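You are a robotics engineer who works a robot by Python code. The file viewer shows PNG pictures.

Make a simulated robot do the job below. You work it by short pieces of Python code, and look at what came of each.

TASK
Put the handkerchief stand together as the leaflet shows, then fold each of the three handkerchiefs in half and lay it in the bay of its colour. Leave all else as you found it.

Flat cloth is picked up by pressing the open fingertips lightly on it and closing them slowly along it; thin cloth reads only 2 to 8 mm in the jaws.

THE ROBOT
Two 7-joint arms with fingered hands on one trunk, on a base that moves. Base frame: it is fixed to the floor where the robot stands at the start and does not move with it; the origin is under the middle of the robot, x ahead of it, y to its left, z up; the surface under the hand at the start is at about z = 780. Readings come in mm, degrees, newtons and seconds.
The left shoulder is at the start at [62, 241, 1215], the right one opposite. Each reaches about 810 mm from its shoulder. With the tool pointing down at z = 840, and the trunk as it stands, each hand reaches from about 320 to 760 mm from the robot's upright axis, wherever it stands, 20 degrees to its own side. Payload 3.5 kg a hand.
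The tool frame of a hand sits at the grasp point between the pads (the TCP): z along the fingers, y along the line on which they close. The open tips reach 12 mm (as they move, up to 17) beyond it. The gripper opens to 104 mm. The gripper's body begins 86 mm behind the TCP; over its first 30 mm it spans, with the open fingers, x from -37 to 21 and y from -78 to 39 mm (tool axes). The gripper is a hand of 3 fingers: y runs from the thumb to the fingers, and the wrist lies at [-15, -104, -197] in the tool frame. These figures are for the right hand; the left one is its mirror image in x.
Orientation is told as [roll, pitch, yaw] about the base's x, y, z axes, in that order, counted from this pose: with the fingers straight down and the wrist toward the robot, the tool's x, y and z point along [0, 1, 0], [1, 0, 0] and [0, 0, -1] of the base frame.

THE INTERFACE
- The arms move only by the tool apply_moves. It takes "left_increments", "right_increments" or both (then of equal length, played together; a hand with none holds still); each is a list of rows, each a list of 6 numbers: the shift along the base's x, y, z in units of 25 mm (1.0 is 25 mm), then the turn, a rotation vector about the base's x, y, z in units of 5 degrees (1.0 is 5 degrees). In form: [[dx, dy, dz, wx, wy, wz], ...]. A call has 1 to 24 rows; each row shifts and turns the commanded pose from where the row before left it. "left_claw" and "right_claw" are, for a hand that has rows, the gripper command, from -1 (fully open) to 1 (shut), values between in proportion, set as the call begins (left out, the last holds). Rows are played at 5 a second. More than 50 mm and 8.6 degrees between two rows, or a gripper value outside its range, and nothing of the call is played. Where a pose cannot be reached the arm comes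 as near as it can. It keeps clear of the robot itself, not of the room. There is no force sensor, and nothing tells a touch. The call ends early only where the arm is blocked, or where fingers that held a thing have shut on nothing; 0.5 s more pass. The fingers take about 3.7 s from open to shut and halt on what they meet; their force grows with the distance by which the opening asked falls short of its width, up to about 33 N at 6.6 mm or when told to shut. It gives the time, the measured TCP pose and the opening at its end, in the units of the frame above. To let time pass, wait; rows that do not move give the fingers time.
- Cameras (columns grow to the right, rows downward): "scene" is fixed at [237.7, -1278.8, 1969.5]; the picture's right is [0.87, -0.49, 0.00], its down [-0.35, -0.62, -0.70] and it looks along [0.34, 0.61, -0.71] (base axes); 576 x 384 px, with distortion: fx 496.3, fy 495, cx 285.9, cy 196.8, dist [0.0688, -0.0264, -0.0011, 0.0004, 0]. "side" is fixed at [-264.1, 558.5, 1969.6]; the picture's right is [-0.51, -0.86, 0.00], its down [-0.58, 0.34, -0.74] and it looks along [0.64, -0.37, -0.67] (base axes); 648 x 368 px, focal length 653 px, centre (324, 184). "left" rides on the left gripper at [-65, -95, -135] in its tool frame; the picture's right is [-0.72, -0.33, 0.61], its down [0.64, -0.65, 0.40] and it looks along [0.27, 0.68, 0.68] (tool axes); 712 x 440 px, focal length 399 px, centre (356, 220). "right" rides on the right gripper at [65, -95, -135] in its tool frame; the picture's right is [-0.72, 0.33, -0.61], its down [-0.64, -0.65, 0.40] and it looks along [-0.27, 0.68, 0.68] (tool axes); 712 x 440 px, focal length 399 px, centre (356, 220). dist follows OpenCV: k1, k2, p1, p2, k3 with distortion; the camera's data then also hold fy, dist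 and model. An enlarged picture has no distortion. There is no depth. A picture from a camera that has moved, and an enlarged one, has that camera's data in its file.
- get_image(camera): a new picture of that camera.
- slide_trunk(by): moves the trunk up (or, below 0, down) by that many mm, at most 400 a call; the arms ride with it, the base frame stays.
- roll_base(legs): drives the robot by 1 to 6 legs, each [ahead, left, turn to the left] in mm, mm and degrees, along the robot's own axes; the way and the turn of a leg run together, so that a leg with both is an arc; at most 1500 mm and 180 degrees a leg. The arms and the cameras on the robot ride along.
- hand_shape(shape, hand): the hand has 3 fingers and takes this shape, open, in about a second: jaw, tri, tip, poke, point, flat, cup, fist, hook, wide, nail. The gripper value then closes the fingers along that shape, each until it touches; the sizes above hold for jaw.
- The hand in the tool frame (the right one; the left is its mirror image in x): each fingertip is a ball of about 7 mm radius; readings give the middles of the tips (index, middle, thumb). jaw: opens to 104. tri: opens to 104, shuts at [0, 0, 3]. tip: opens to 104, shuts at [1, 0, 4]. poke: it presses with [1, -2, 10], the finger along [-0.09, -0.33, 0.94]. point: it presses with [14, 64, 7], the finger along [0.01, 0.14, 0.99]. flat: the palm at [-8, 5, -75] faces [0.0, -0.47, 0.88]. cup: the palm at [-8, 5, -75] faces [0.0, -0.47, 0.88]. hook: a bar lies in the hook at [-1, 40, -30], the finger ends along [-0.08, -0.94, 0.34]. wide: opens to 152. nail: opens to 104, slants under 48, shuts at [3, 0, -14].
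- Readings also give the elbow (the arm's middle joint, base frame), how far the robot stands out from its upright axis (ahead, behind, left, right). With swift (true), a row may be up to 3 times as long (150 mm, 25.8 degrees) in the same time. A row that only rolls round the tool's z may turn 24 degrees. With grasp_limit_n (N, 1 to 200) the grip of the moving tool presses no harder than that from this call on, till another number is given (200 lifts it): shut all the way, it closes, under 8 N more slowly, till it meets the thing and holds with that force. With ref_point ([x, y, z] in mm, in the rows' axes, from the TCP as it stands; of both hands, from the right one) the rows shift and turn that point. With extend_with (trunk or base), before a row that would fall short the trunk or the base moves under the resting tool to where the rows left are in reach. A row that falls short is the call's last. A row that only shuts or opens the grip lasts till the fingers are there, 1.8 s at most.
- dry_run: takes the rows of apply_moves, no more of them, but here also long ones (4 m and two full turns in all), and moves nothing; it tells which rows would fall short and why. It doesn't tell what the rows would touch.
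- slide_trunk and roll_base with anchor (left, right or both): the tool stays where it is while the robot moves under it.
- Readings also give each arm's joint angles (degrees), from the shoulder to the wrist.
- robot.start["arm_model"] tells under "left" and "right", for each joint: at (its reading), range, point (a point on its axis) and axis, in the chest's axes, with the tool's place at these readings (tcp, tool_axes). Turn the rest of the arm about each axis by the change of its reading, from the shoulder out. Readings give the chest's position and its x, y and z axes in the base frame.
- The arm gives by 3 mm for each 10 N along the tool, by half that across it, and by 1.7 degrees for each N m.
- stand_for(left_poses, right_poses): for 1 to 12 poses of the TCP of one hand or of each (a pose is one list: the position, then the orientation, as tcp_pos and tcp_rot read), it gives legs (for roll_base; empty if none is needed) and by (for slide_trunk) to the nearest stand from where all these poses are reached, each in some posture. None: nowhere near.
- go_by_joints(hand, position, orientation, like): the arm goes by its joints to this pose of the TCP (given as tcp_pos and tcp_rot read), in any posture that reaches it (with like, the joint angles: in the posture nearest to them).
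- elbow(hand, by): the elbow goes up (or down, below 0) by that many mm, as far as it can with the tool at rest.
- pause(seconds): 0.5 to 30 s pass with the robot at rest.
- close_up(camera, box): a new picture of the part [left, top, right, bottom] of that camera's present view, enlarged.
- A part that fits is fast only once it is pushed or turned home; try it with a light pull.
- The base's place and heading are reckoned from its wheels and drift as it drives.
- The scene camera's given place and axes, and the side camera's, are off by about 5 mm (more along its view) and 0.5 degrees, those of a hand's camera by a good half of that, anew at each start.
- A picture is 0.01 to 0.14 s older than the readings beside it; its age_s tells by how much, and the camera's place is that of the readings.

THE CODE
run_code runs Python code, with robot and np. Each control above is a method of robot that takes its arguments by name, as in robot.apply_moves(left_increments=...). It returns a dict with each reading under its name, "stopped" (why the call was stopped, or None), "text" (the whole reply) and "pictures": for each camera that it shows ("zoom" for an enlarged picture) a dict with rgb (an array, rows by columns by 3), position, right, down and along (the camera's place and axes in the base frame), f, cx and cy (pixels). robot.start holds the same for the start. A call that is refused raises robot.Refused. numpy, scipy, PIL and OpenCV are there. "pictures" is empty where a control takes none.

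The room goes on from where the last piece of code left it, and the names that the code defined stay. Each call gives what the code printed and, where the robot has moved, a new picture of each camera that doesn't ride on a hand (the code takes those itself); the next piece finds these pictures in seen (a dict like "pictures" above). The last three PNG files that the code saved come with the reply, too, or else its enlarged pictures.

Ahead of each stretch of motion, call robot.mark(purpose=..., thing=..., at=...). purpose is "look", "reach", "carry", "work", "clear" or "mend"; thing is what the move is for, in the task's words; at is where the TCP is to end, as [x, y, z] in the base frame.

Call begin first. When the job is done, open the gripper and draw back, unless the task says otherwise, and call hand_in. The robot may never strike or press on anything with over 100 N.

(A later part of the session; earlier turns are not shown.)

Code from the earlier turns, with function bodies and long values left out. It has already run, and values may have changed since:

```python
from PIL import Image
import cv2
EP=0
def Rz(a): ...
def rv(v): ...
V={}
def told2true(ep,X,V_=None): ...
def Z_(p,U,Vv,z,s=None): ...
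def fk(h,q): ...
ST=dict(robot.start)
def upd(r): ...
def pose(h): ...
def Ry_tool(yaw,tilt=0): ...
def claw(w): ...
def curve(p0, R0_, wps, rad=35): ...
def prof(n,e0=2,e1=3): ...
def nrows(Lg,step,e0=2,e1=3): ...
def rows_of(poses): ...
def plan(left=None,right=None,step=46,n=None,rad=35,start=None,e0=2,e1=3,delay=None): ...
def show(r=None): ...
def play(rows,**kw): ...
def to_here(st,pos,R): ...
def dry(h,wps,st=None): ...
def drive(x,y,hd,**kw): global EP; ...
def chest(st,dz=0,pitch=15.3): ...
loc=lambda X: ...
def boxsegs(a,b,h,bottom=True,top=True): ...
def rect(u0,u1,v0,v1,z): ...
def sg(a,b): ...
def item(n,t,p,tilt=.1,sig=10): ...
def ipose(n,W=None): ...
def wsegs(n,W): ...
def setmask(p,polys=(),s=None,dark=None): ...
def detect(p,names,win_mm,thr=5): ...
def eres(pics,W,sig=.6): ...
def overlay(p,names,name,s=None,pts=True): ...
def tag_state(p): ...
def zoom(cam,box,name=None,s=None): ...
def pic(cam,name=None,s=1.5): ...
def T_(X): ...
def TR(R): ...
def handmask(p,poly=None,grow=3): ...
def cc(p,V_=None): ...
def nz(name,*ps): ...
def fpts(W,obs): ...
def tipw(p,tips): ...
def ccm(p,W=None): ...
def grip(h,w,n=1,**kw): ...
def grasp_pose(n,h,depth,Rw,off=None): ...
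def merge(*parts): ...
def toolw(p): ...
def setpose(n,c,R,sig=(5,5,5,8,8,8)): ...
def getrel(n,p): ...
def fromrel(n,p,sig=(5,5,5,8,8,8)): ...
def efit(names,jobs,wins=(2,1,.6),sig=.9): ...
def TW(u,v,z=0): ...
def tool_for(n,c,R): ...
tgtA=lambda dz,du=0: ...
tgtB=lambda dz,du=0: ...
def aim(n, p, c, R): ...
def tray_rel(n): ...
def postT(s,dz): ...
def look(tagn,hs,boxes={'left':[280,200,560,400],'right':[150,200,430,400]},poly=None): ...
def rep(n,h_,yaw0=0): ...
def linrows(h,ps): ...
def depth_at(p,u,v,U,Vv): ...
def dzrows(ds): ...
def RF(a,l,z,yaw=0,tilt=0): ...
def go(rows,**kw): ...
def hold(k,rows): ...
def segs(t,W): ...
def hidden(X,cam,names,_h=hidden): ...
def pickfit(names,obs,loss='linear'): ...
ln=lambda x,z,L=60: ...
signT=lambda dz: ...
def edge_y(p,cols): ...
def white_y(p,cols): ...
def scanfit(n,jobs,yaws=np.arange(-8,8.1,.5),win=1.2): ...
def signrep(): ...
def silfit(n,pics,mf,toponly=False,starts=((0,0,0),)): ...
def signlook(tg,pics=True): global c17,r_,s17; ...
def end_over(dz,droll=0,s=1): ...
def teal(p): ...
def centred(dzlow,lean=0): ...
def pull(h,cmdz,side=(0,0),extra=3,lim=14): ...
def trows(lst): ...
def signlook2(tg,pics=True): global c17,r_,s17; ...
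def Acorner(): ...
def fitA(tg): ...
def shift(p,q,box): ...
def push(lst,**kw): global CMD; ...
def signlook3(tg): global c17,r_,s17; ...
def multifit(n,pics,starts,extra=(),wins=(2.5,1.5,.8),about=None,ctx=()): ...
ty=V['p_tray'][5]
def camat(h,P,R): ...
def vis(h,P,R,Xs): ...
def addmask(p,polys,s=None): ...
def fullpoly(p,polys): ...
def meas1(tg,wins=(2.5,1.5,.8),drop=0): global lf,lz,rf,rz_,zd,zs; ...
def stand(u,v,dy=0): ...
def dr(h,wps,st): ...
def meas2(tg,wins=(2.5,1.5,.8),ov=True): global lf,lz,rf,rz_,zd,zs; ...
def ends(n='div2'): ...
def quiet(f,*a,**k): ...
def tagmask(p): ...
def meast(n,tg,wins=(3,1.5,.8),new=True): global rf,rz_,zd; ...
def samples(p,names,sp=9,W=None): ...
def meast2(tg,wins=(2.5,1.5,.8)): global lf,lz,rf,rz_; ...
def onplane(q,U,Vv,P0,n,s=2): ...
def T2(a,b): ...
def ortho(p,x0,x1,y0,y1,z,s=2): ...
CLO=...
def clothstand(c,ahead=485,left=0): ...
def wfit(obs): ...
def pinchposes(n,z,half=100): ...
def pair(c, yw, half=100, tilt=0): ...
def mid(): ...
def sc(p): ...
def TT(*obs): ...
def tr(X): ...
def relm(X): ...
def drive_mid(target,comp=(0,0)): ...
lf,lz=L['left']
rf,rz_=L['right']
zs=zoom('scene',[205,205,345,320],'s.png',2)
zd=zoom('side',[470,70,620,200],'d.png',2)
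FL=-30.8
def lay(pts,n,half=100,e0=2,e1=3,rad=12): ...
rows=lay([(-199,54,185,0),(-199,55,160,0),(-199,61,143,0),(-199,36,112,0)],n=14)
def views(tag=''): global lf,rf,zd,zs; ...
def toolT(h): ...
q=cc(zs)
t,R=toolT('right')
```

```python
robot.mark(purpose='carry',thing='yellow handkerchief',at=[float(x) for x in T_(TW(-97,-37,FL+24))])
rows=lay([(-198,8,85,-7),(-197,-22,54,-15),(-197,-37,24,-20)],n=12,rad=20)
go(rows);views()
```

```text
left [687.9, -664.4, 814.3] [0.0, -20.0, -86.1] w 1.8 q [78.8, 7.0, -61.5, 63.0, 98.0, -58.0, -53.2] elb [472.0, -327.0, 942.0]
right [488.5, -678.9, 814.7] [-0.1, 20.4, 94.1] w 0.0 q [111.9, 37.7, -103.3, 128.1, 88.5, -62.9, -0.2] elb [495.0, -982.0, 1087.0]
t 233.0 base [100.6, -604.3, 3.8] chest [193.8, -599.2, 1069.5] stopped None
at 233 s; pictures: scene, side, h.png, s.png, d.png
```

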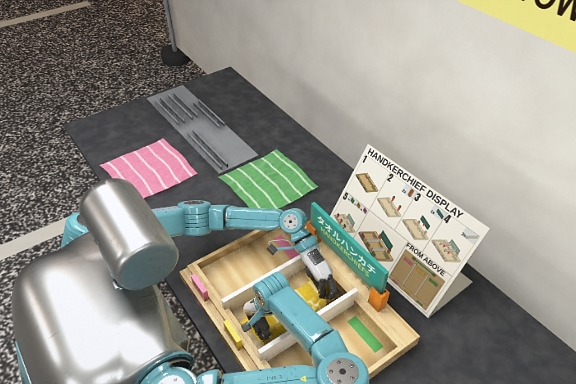

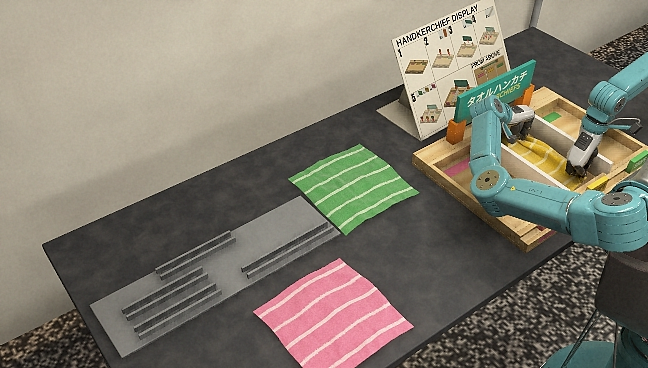

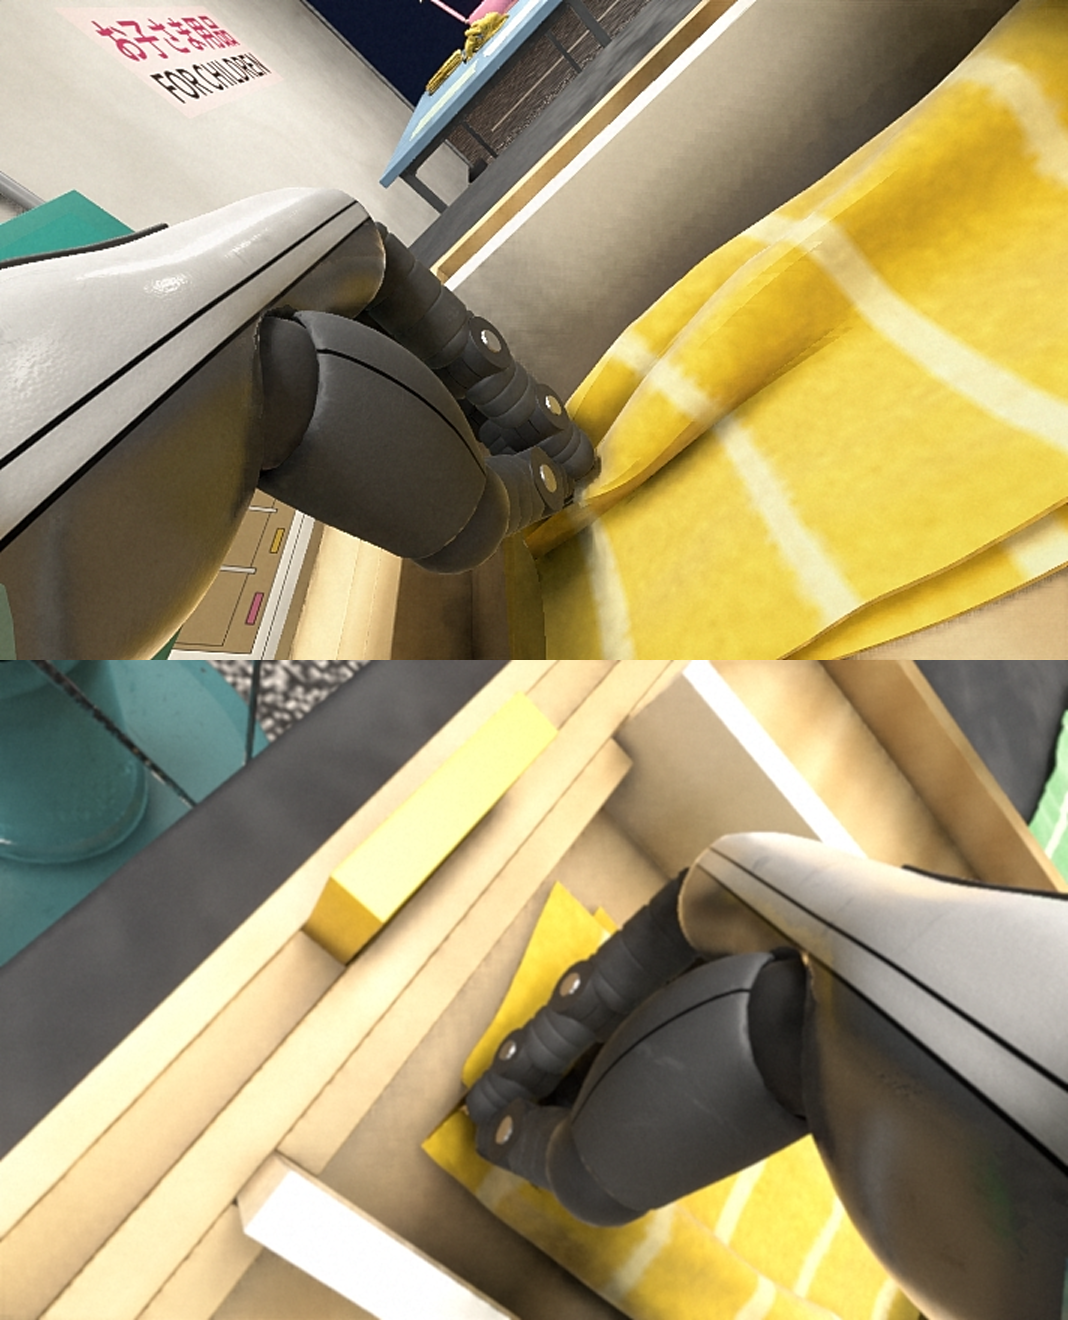

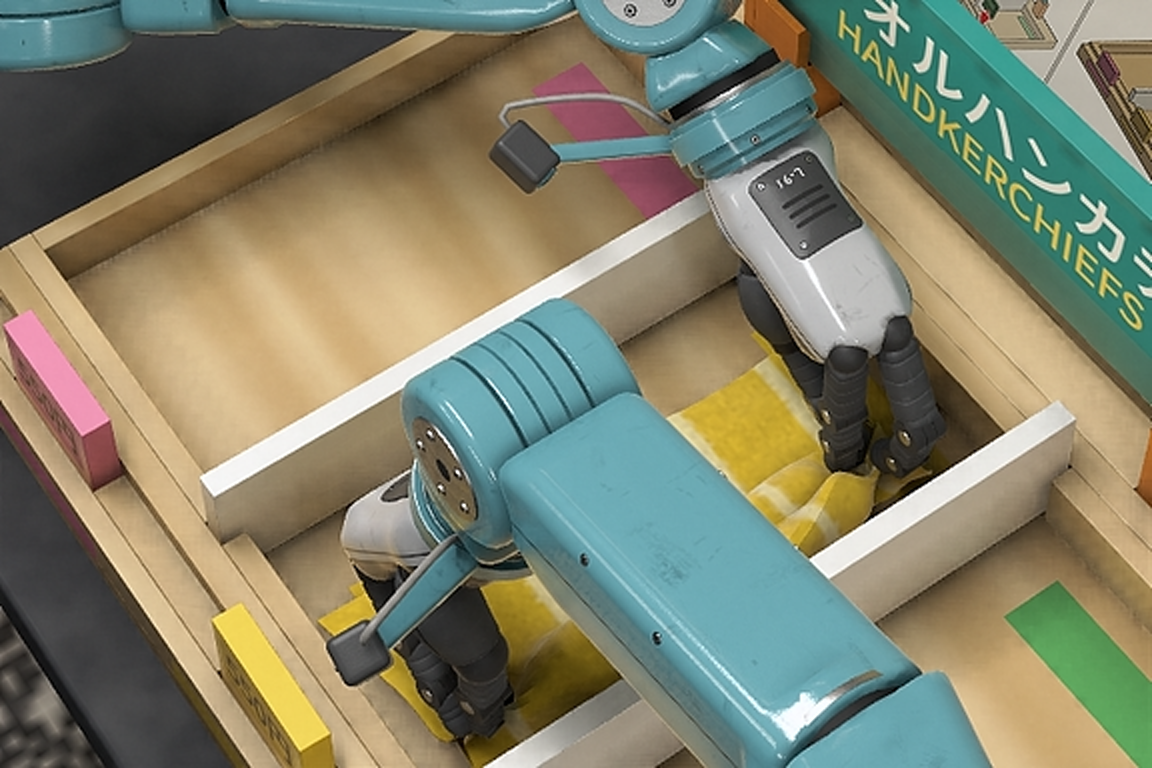

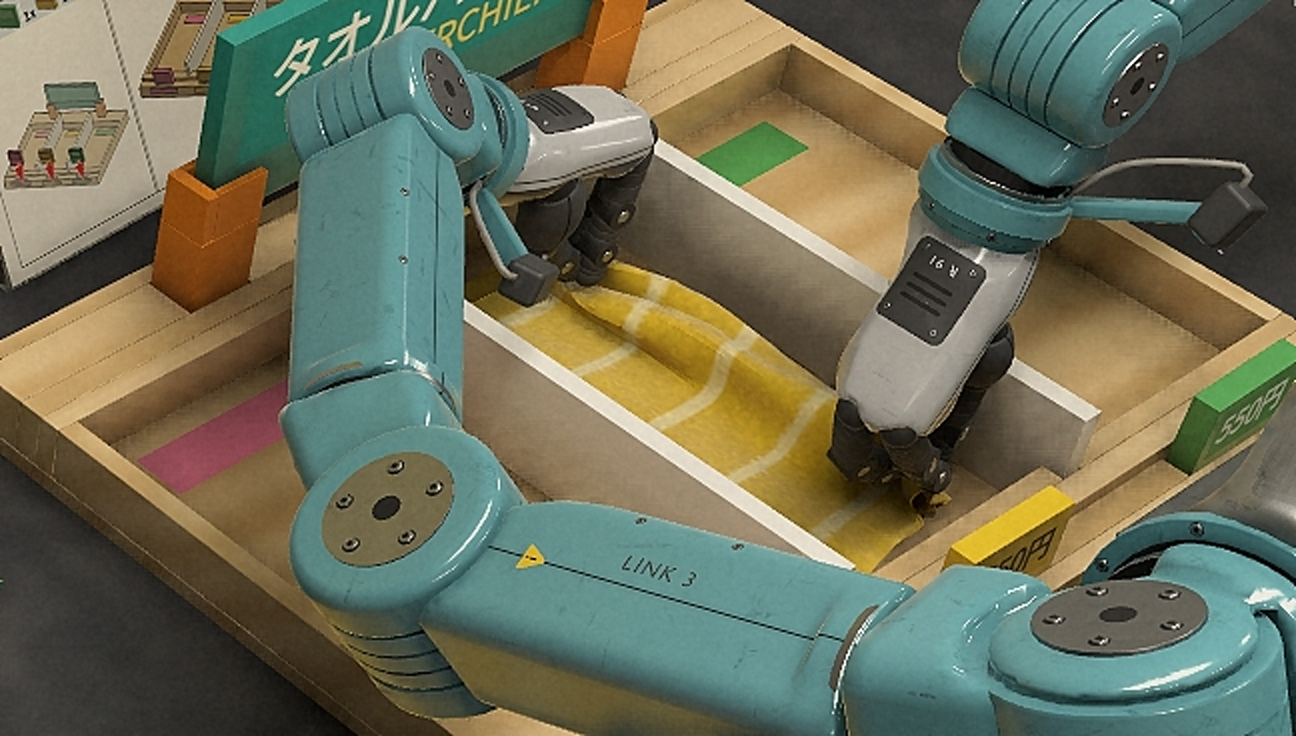

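```python
rows=hold(4,lay([(-197,-26,58,-18),(-197,0,100,0)],n=8,rad=15))
robot.mark(purpose='clear',thing='yellow handkerchief',at=[float(x) for x in T_(TW(-97,0,FL+100))])
t=robot.dry_run(**rows)['text'];print(t[:80])
play(rows,left_claw=claw(26),right_claw=claw(26));show();views()
```

```text
every row is in reach
left fingertips at the last pose, as now bent (base frame)
left [685.3, -627.8, 889.6] [-0.2, 0.0, -86.0] w 24.8 q [96.6, 5.9, -68.8, 63.3, 94.7, -73.8, -36.7] elb [496.0, -333.0, 1028.0]
right [485.9, -641.4, 891.0] [0.0, -0.2, 93.8] w 25.5 q [112.2, 47.0, -92.3, 131.0, 99.9, -52.0, -7.6] elb [469.0, -1022.0, 1090.0]
t 236.6 base [100.6, -604.3, 3.8] chest [194.1, -599.1, 1068.9] stopped None
at 237 s; pictures: scene, side, h.png, s.png, d.png
```

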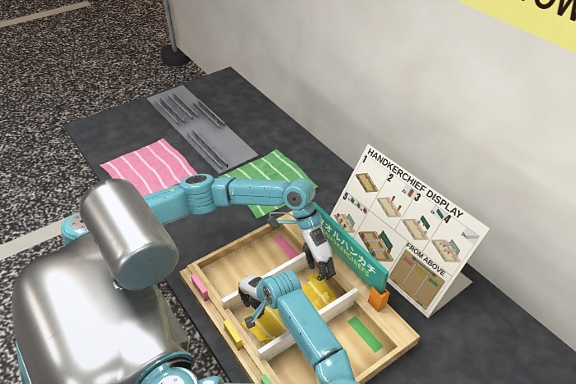

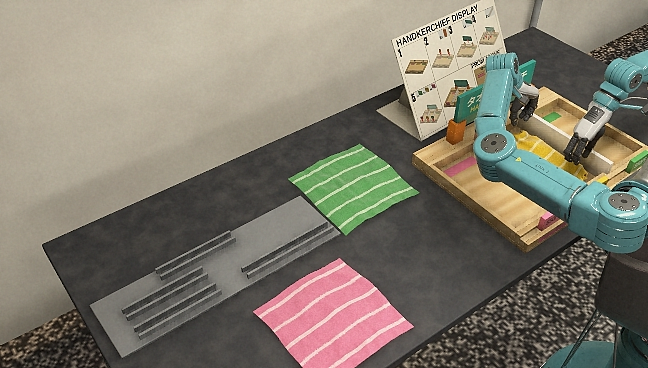

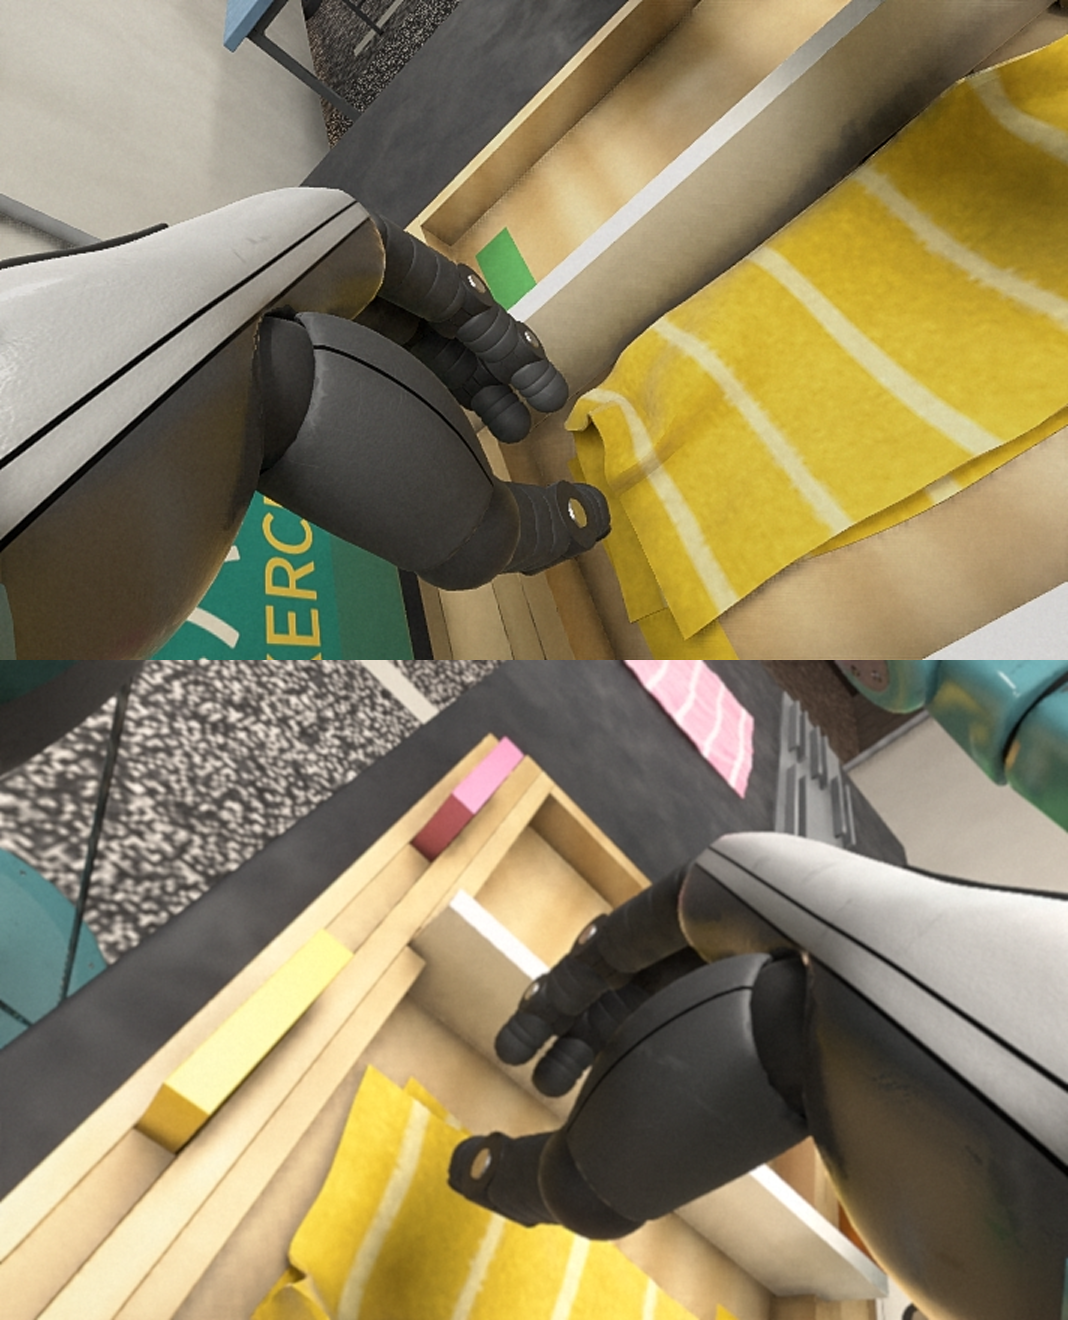

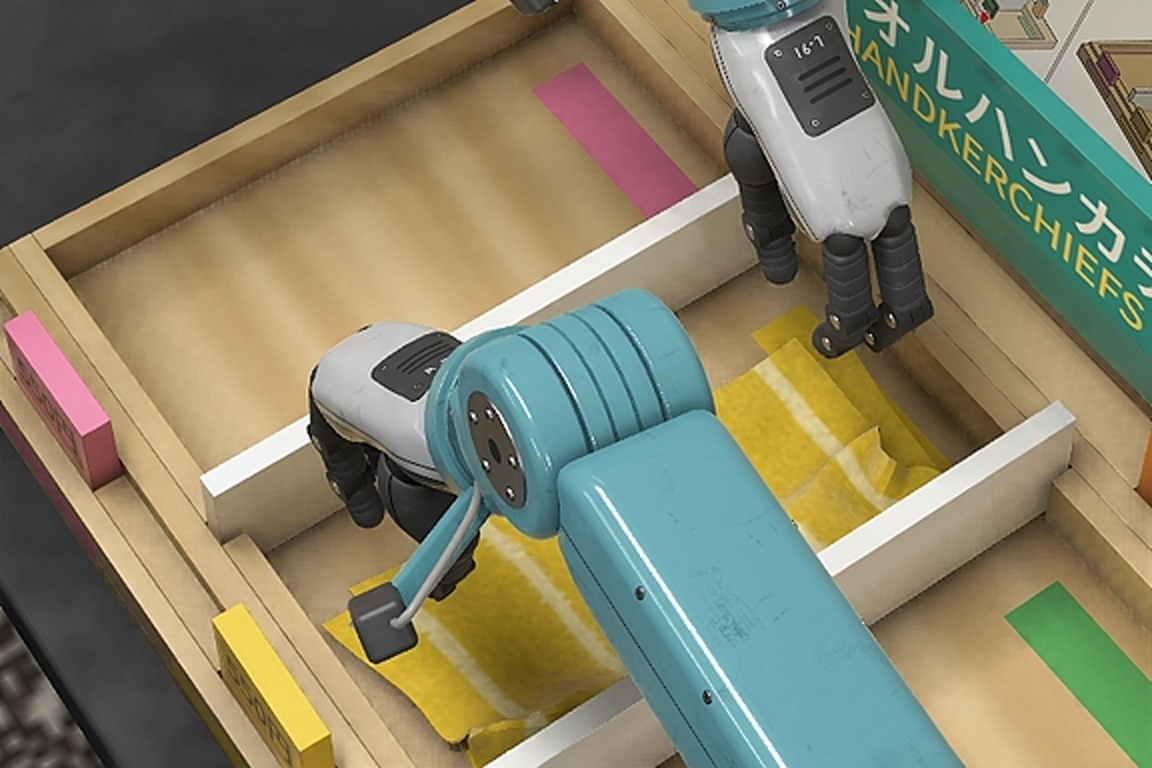

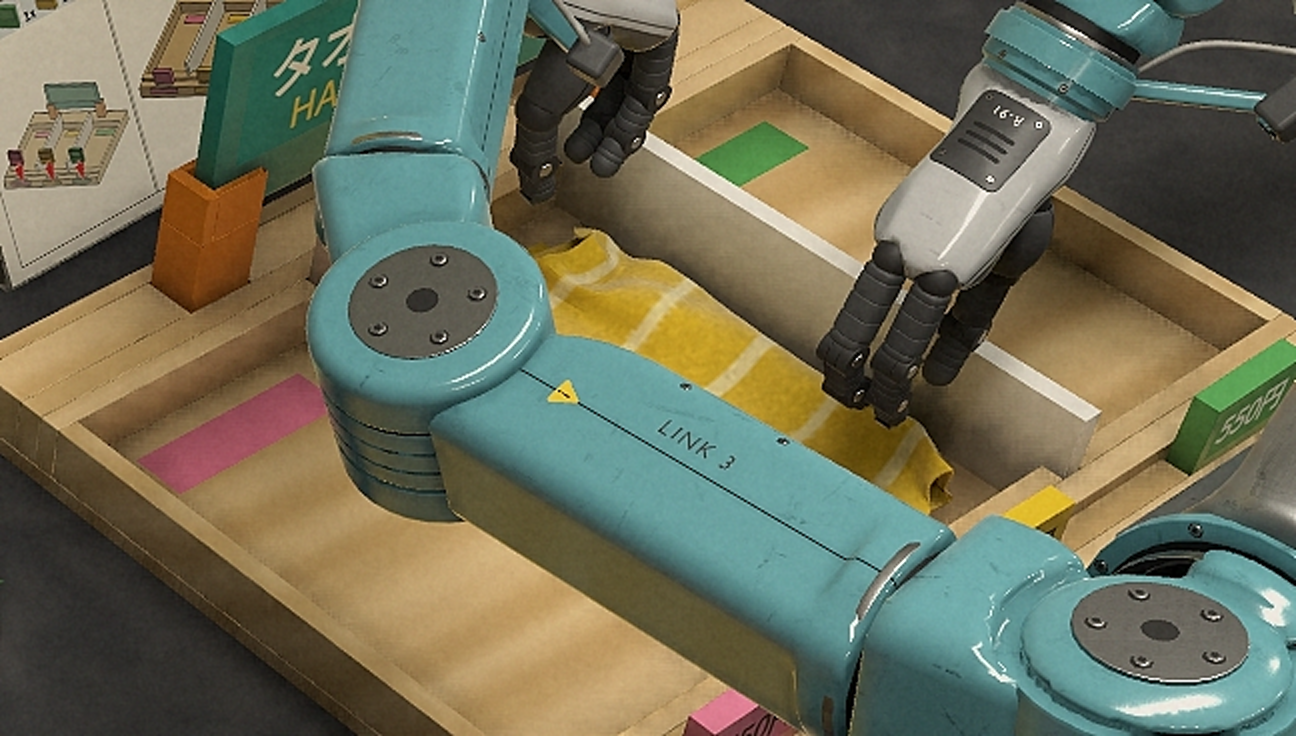

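```python
for nm,o in {'near top':[(rf,369,405),(zs,322,623)],'near bot':[(rf,412,417),(zs,349,588)],'far top':[(lf,686,640),(zs,797,338)],'far crimp':[(lf,566,424),(zd,574,230),(zs,878,428)],'near crimp':[(rf,289,593),(zs,446,744)]}.items():
    X,e=TT(*o);print(nm,tr(X).round(0),e)
print('far bot',tr(Z_(lf,631,623,793)).round(0))
for o in[[(lf,757,247),(zd,768,342)],[(lf,660,316),(zd,690,277)],[(lf,858,168),(zd,838,400)],[(lf,975,75),(zd,915,428)]]:
    X,e=TT(*o);print('fold',tr(X).round(0),e)
z1=zoom('left',[340,200,520,400],'l.png',1.5);z2=zoom('scene',[255,305,300,345],'s.png',2);z3=zoom('side',[500,115,590,190],'d.png',2)
```

```text
near top [-320.   41.  -29.] [0.9, 0.9]
near bot [-296.   60.  -48.] [0.0, 0.0]
far top [-72.  39. -25.] [0.0, 0.0]
far crimp [-85. -38.  10.] [6.8, 4.6, 3.1]
near crimp [-310.  -40.  -17.] [1.1, 1.1]
far bot [-52.  23. -28.]
fold [-185.  -72.  -17.] [1.6, 1.6]
fold [-135.  -70.   -8.] [1.2, 1.2]
fold [-233.  -68.  -17.] [4.1, 4.1]
fold [-277.  -59.   -1.] [1.2, 1.2]
at 237 s; pictures: l.png, s.png, d.png
```

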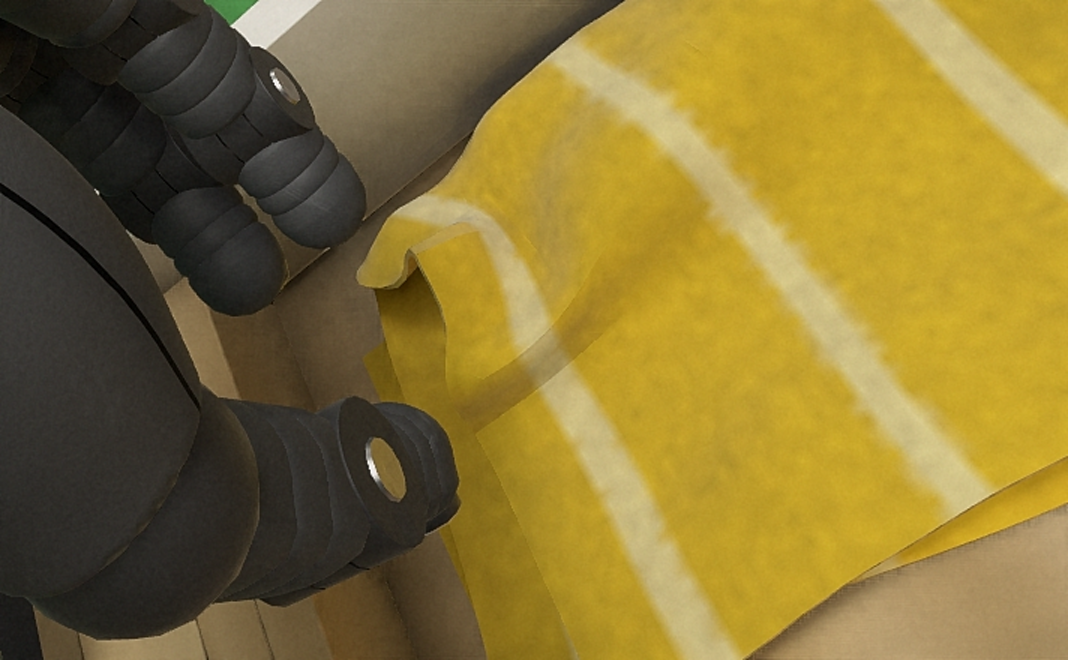

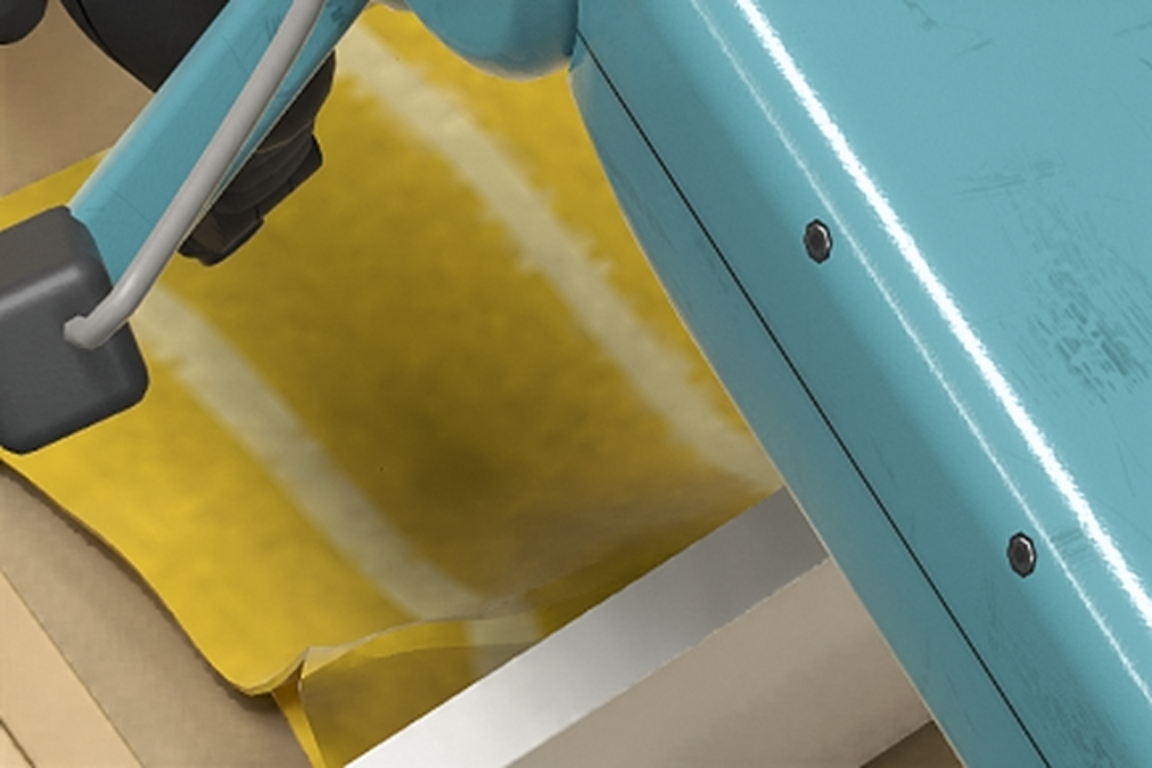

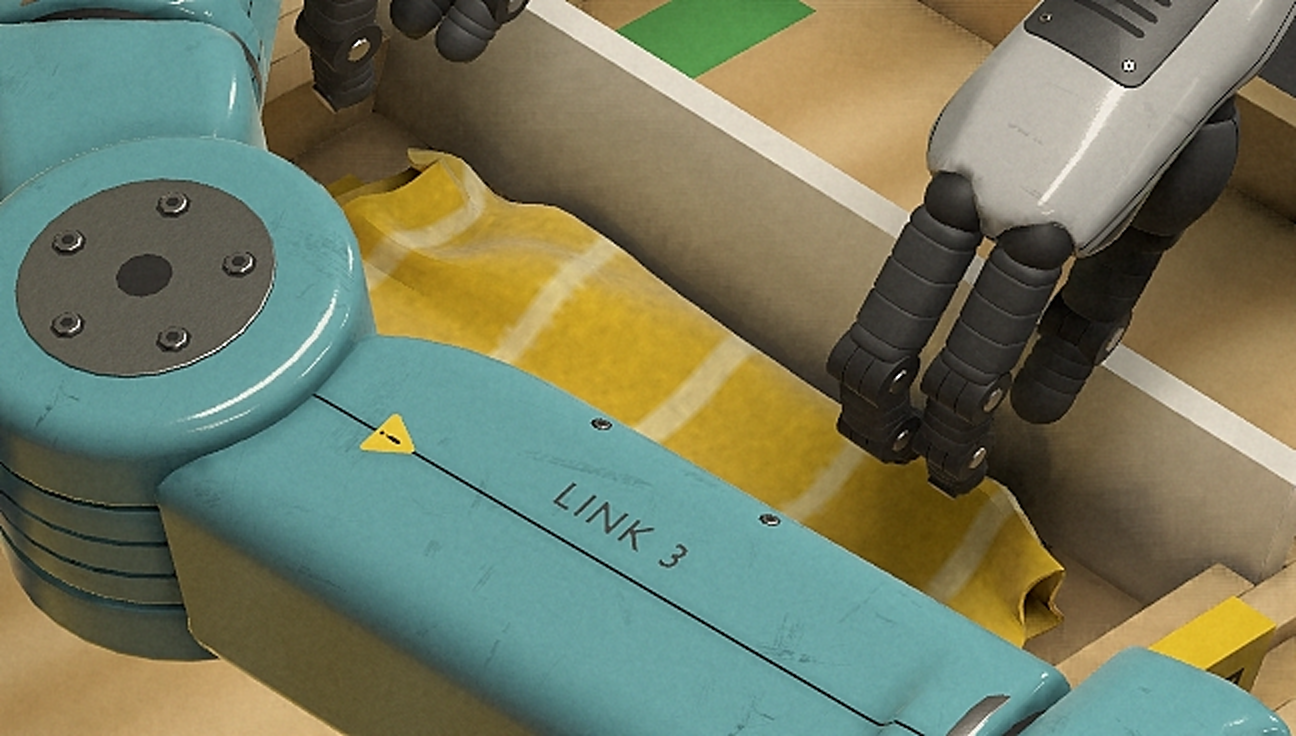

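```python
for nm,o in {'far kink':[(z1,412,252),(z3,420,170)],'far tip':[(z1,358,275),(z3,410,152)],'far stripe top':[(z1,470,215),(z3,478,208)],'far foot':[(z1,478,431),(z3,345,205)],'near kink':[(z2,305,652),(z3,1063,570)],'near kink b':[(z2,305,652),(z3,1022,592)],'near foot':[(z2,245,692),(z3,1027,645)]}.items():
    X,e=TT(*o);print(nm,tr(X).round(0),e)
z4=zoom('scene',[300,275,345,315],'s.png',2);z5=zoom('right',[100,330,300,440],'r.png',1.5)
```

```text
far kink [-82. -54. -11.] [2.5, 2.5]
far tip [-67. -66. -19.] [0.1, 0.1]
far stripe top [-96. -60. -18.] [0.6, 0.6]
far foot [-83. -11.  -2.] [1.4, 1.4]
near kink [-304.  -48.   -2.] [1.2, 1.2]
near kink b [-300.  -43.  -12.] [0.5, 0.5]
near foot [-308.  -38.  -23.] [0.4, 0.4]
at 237 s; pictures: s.png, r.png
```

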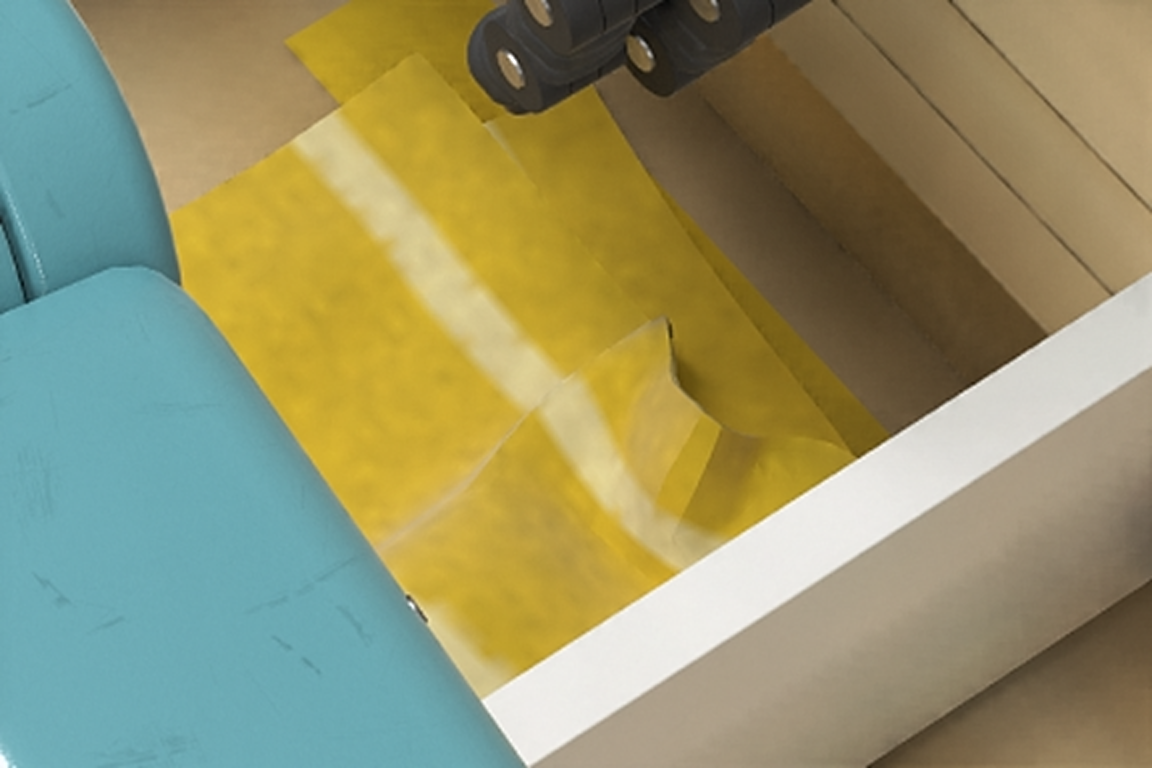

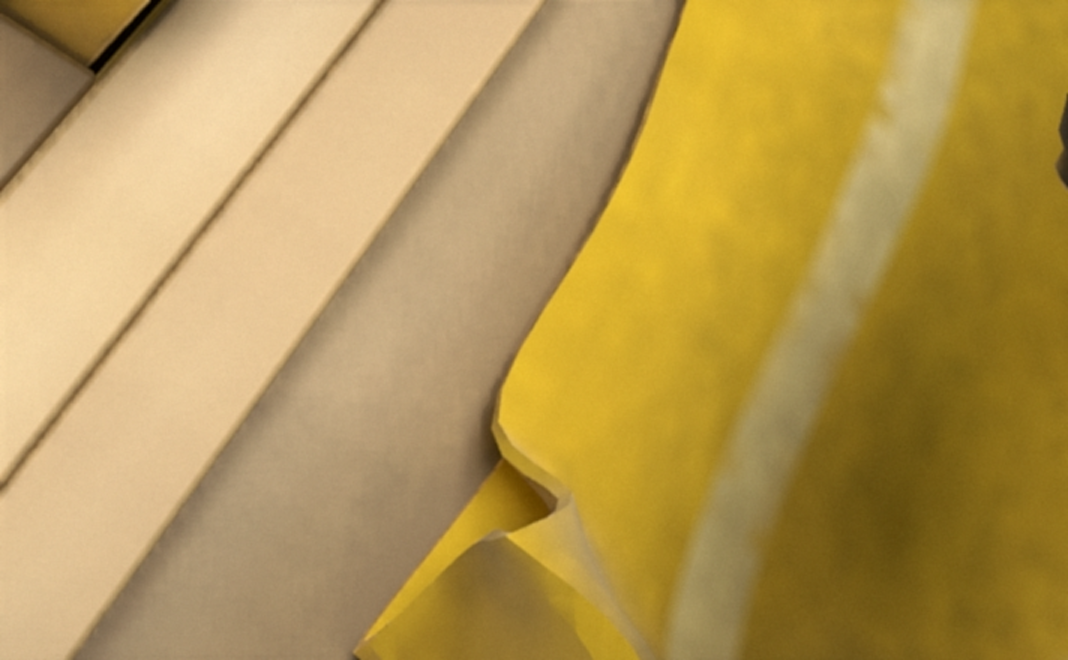

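```python
robot.mark(purpose='reach',thing='pink handkerchief',at=[float(x) for x in T_([557,124,793])])
x,y,_=T_(clothstand(CLO['pink'][0])+[10,-6,0]);drive(x,y,ty-V['e%d'%EP][2]);show()
lf=pic('left','l.png');rf=pic('right','r.png');zs=zoom('scene',[205,245,375,365],'s.png',2)
```

```text
left [577.6, 46.2, 889.8] [-0.1, -0.1, -85.9] w 24.8 q [96.6, 5.9, -68.8, 63.3, 94.7, -73.7, -36.7] elb [388.0, 342.0, 1028.0]
right [377.6, 32.6, 890.9] [0.0, -0.2, 93.9] w 25.5 q [112.2, 47.0, -92.3, 131.1, 99.8, -52.1, -7.3] elb [362.0, -348.0, 1090.0]
t 240.5 base [-8.0, 67.8, 4.1] chest [86.4, 74.6, 1068.9] stopped None
at 241 s; pictures: scene, side, l.png, r.png, s.png
```

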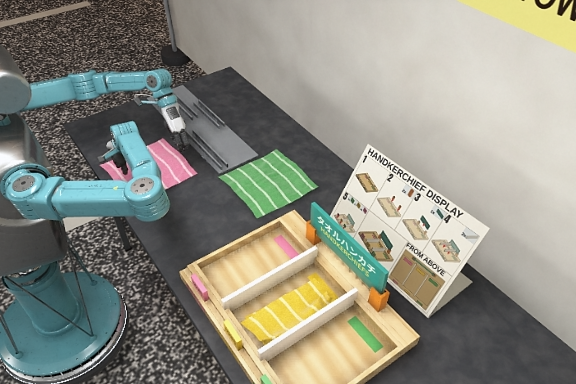

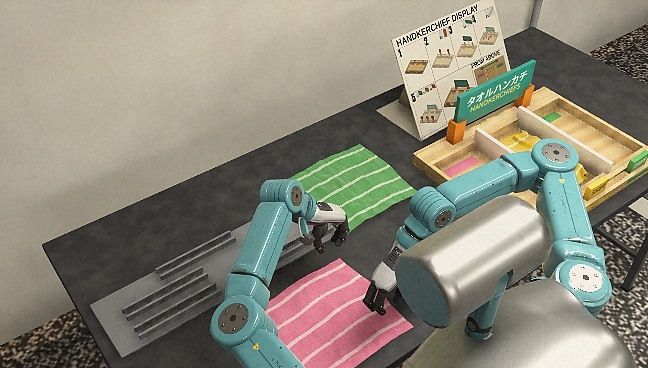

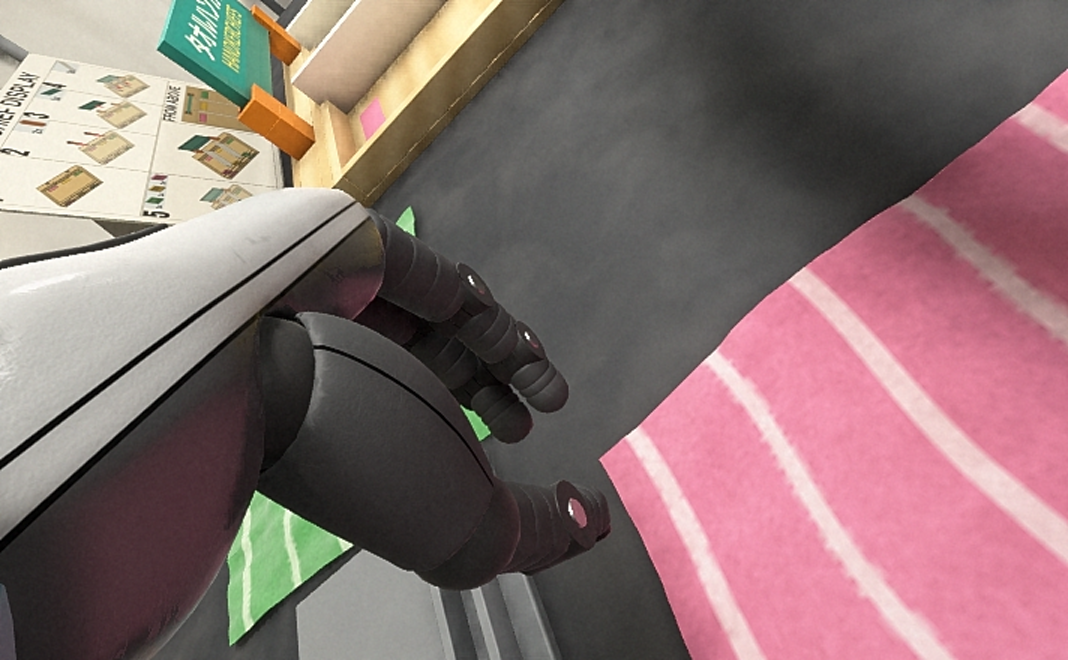

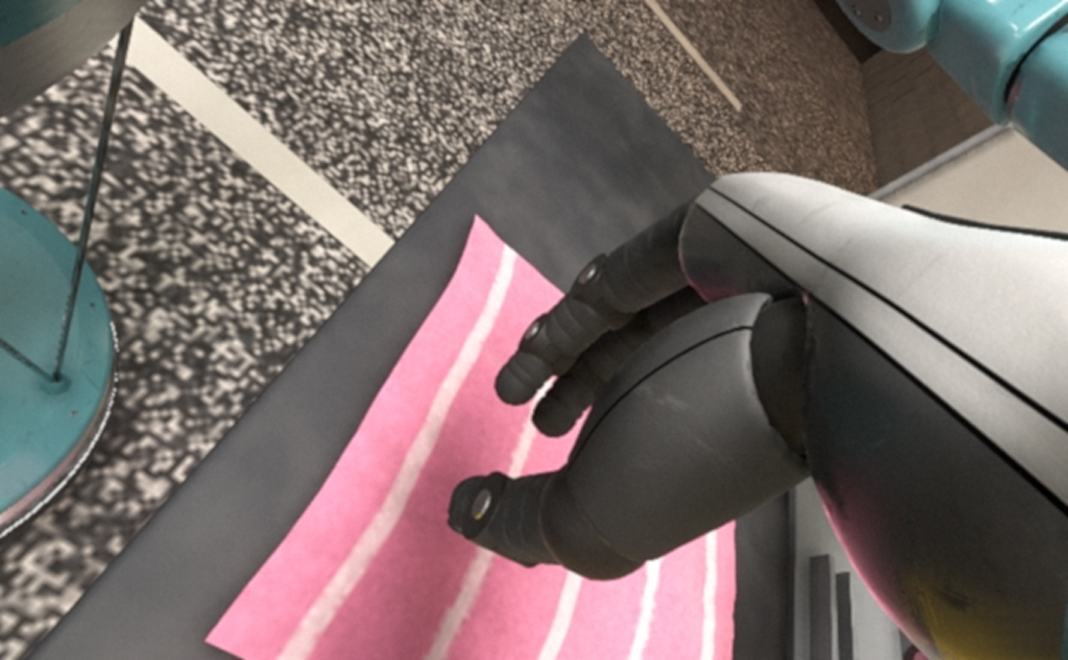

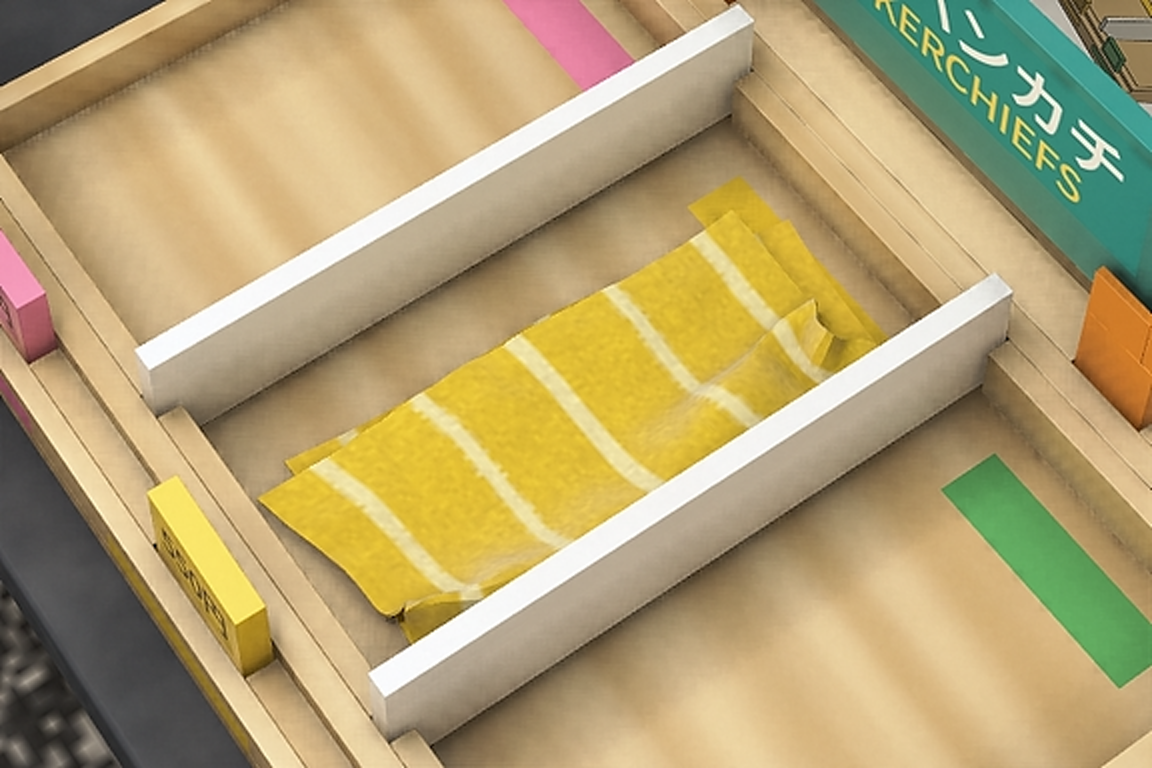

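```python
wfit([(lf,[601.7,2.7,785],599,460),(lf,[686.1,-294.1,786.5],412,206),(lf,[906.5,-20.8,788.9],231,646),(rf,[314.8,215.9,785],475,212),(rf,[353.3,-32.4,786.9],205,640)])
c,yw=CLO['pink'];d=Rz(yw)@[1,0,0];s_=Rz(yw)@[0,1,0]
def pinch_at(n,z,offs=(-1,-4),back=2):
    c,yw=CLO[n];d=Rz(yw)@[1,0,0];s_=Rz(yw)@[0,1,0];c=np.r_[c,z]-back*d
    return (T_(c+100*d+offs[0]*s_),TR(Ry_tool(yw-90))@rv([-.8,0,0])),(T_(c-100*d+offs[1]*s_),TR(Ry_tool(yw+90))@rv([-.8,0,0]))
(a,Ra),(b,Rb)=pinch_at('pink',799);print(a,b)
robot.mark(purpose='reach',thing='pink handkerchief',at=[float(x) for x in a-[0,0,6]])
rows=plan(left=[(a+[0,0,30],Ra),(a,Ra)],right=[(b+[0,0,30],Rb),(b,Rb)],n=8,e0=2,e1=3,rad=22)
for k in rows:rows[k]+=dzrows([-3.5,-3,-2])
go(rows,left_claw=claw(60),right_claw=claw(60));print(ST['left_fingertips'],ST['right_fingertips'])
lf=pic('left','l.png');rf=pic('right','r.png')
```

```text
res [ 1.3 -2.5 -1.4  0.2 -0.8  0.9  0.3  1.1  0.6 -0.5] [ -8.56 -14.76   1.89] [0.38 0.76 0.08]
[565.83 118.62 799.  ] [367.5   92.63 799.  ]
left [565.6, 119.6, 792.4] [0.0, -0.7, -83.3] w 59.1 q [83.8, 19.5, -69.4, 75.4, 90.4, -66.9, -40.0] elb [359.0, 412.0, 966.0]
right [367.4, 93.9, 792.9] [-0.3, -0.4, 96.3] w 59.1 q [101.1, 33.2, -101.3, 124.9, 78.3, -43.5, 1.1] elb [399.0, -285.0, 1039.0]
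t 243.0 base [-8.1, 68.2, 4.1] chest [86.1, 75.3, 1068.9] stopped None
[[-6.3, 36.9, 4.4], [11.3, 37.5, 3.8], [-0.4, -37.9, 3.2]] [[5.6, 37.2, 3.9], [-10.7, 37.4, 3.9], [0.0, -38.1, 2.8]]
at 243 s; pictures: scene, side, l.png, r.png
```

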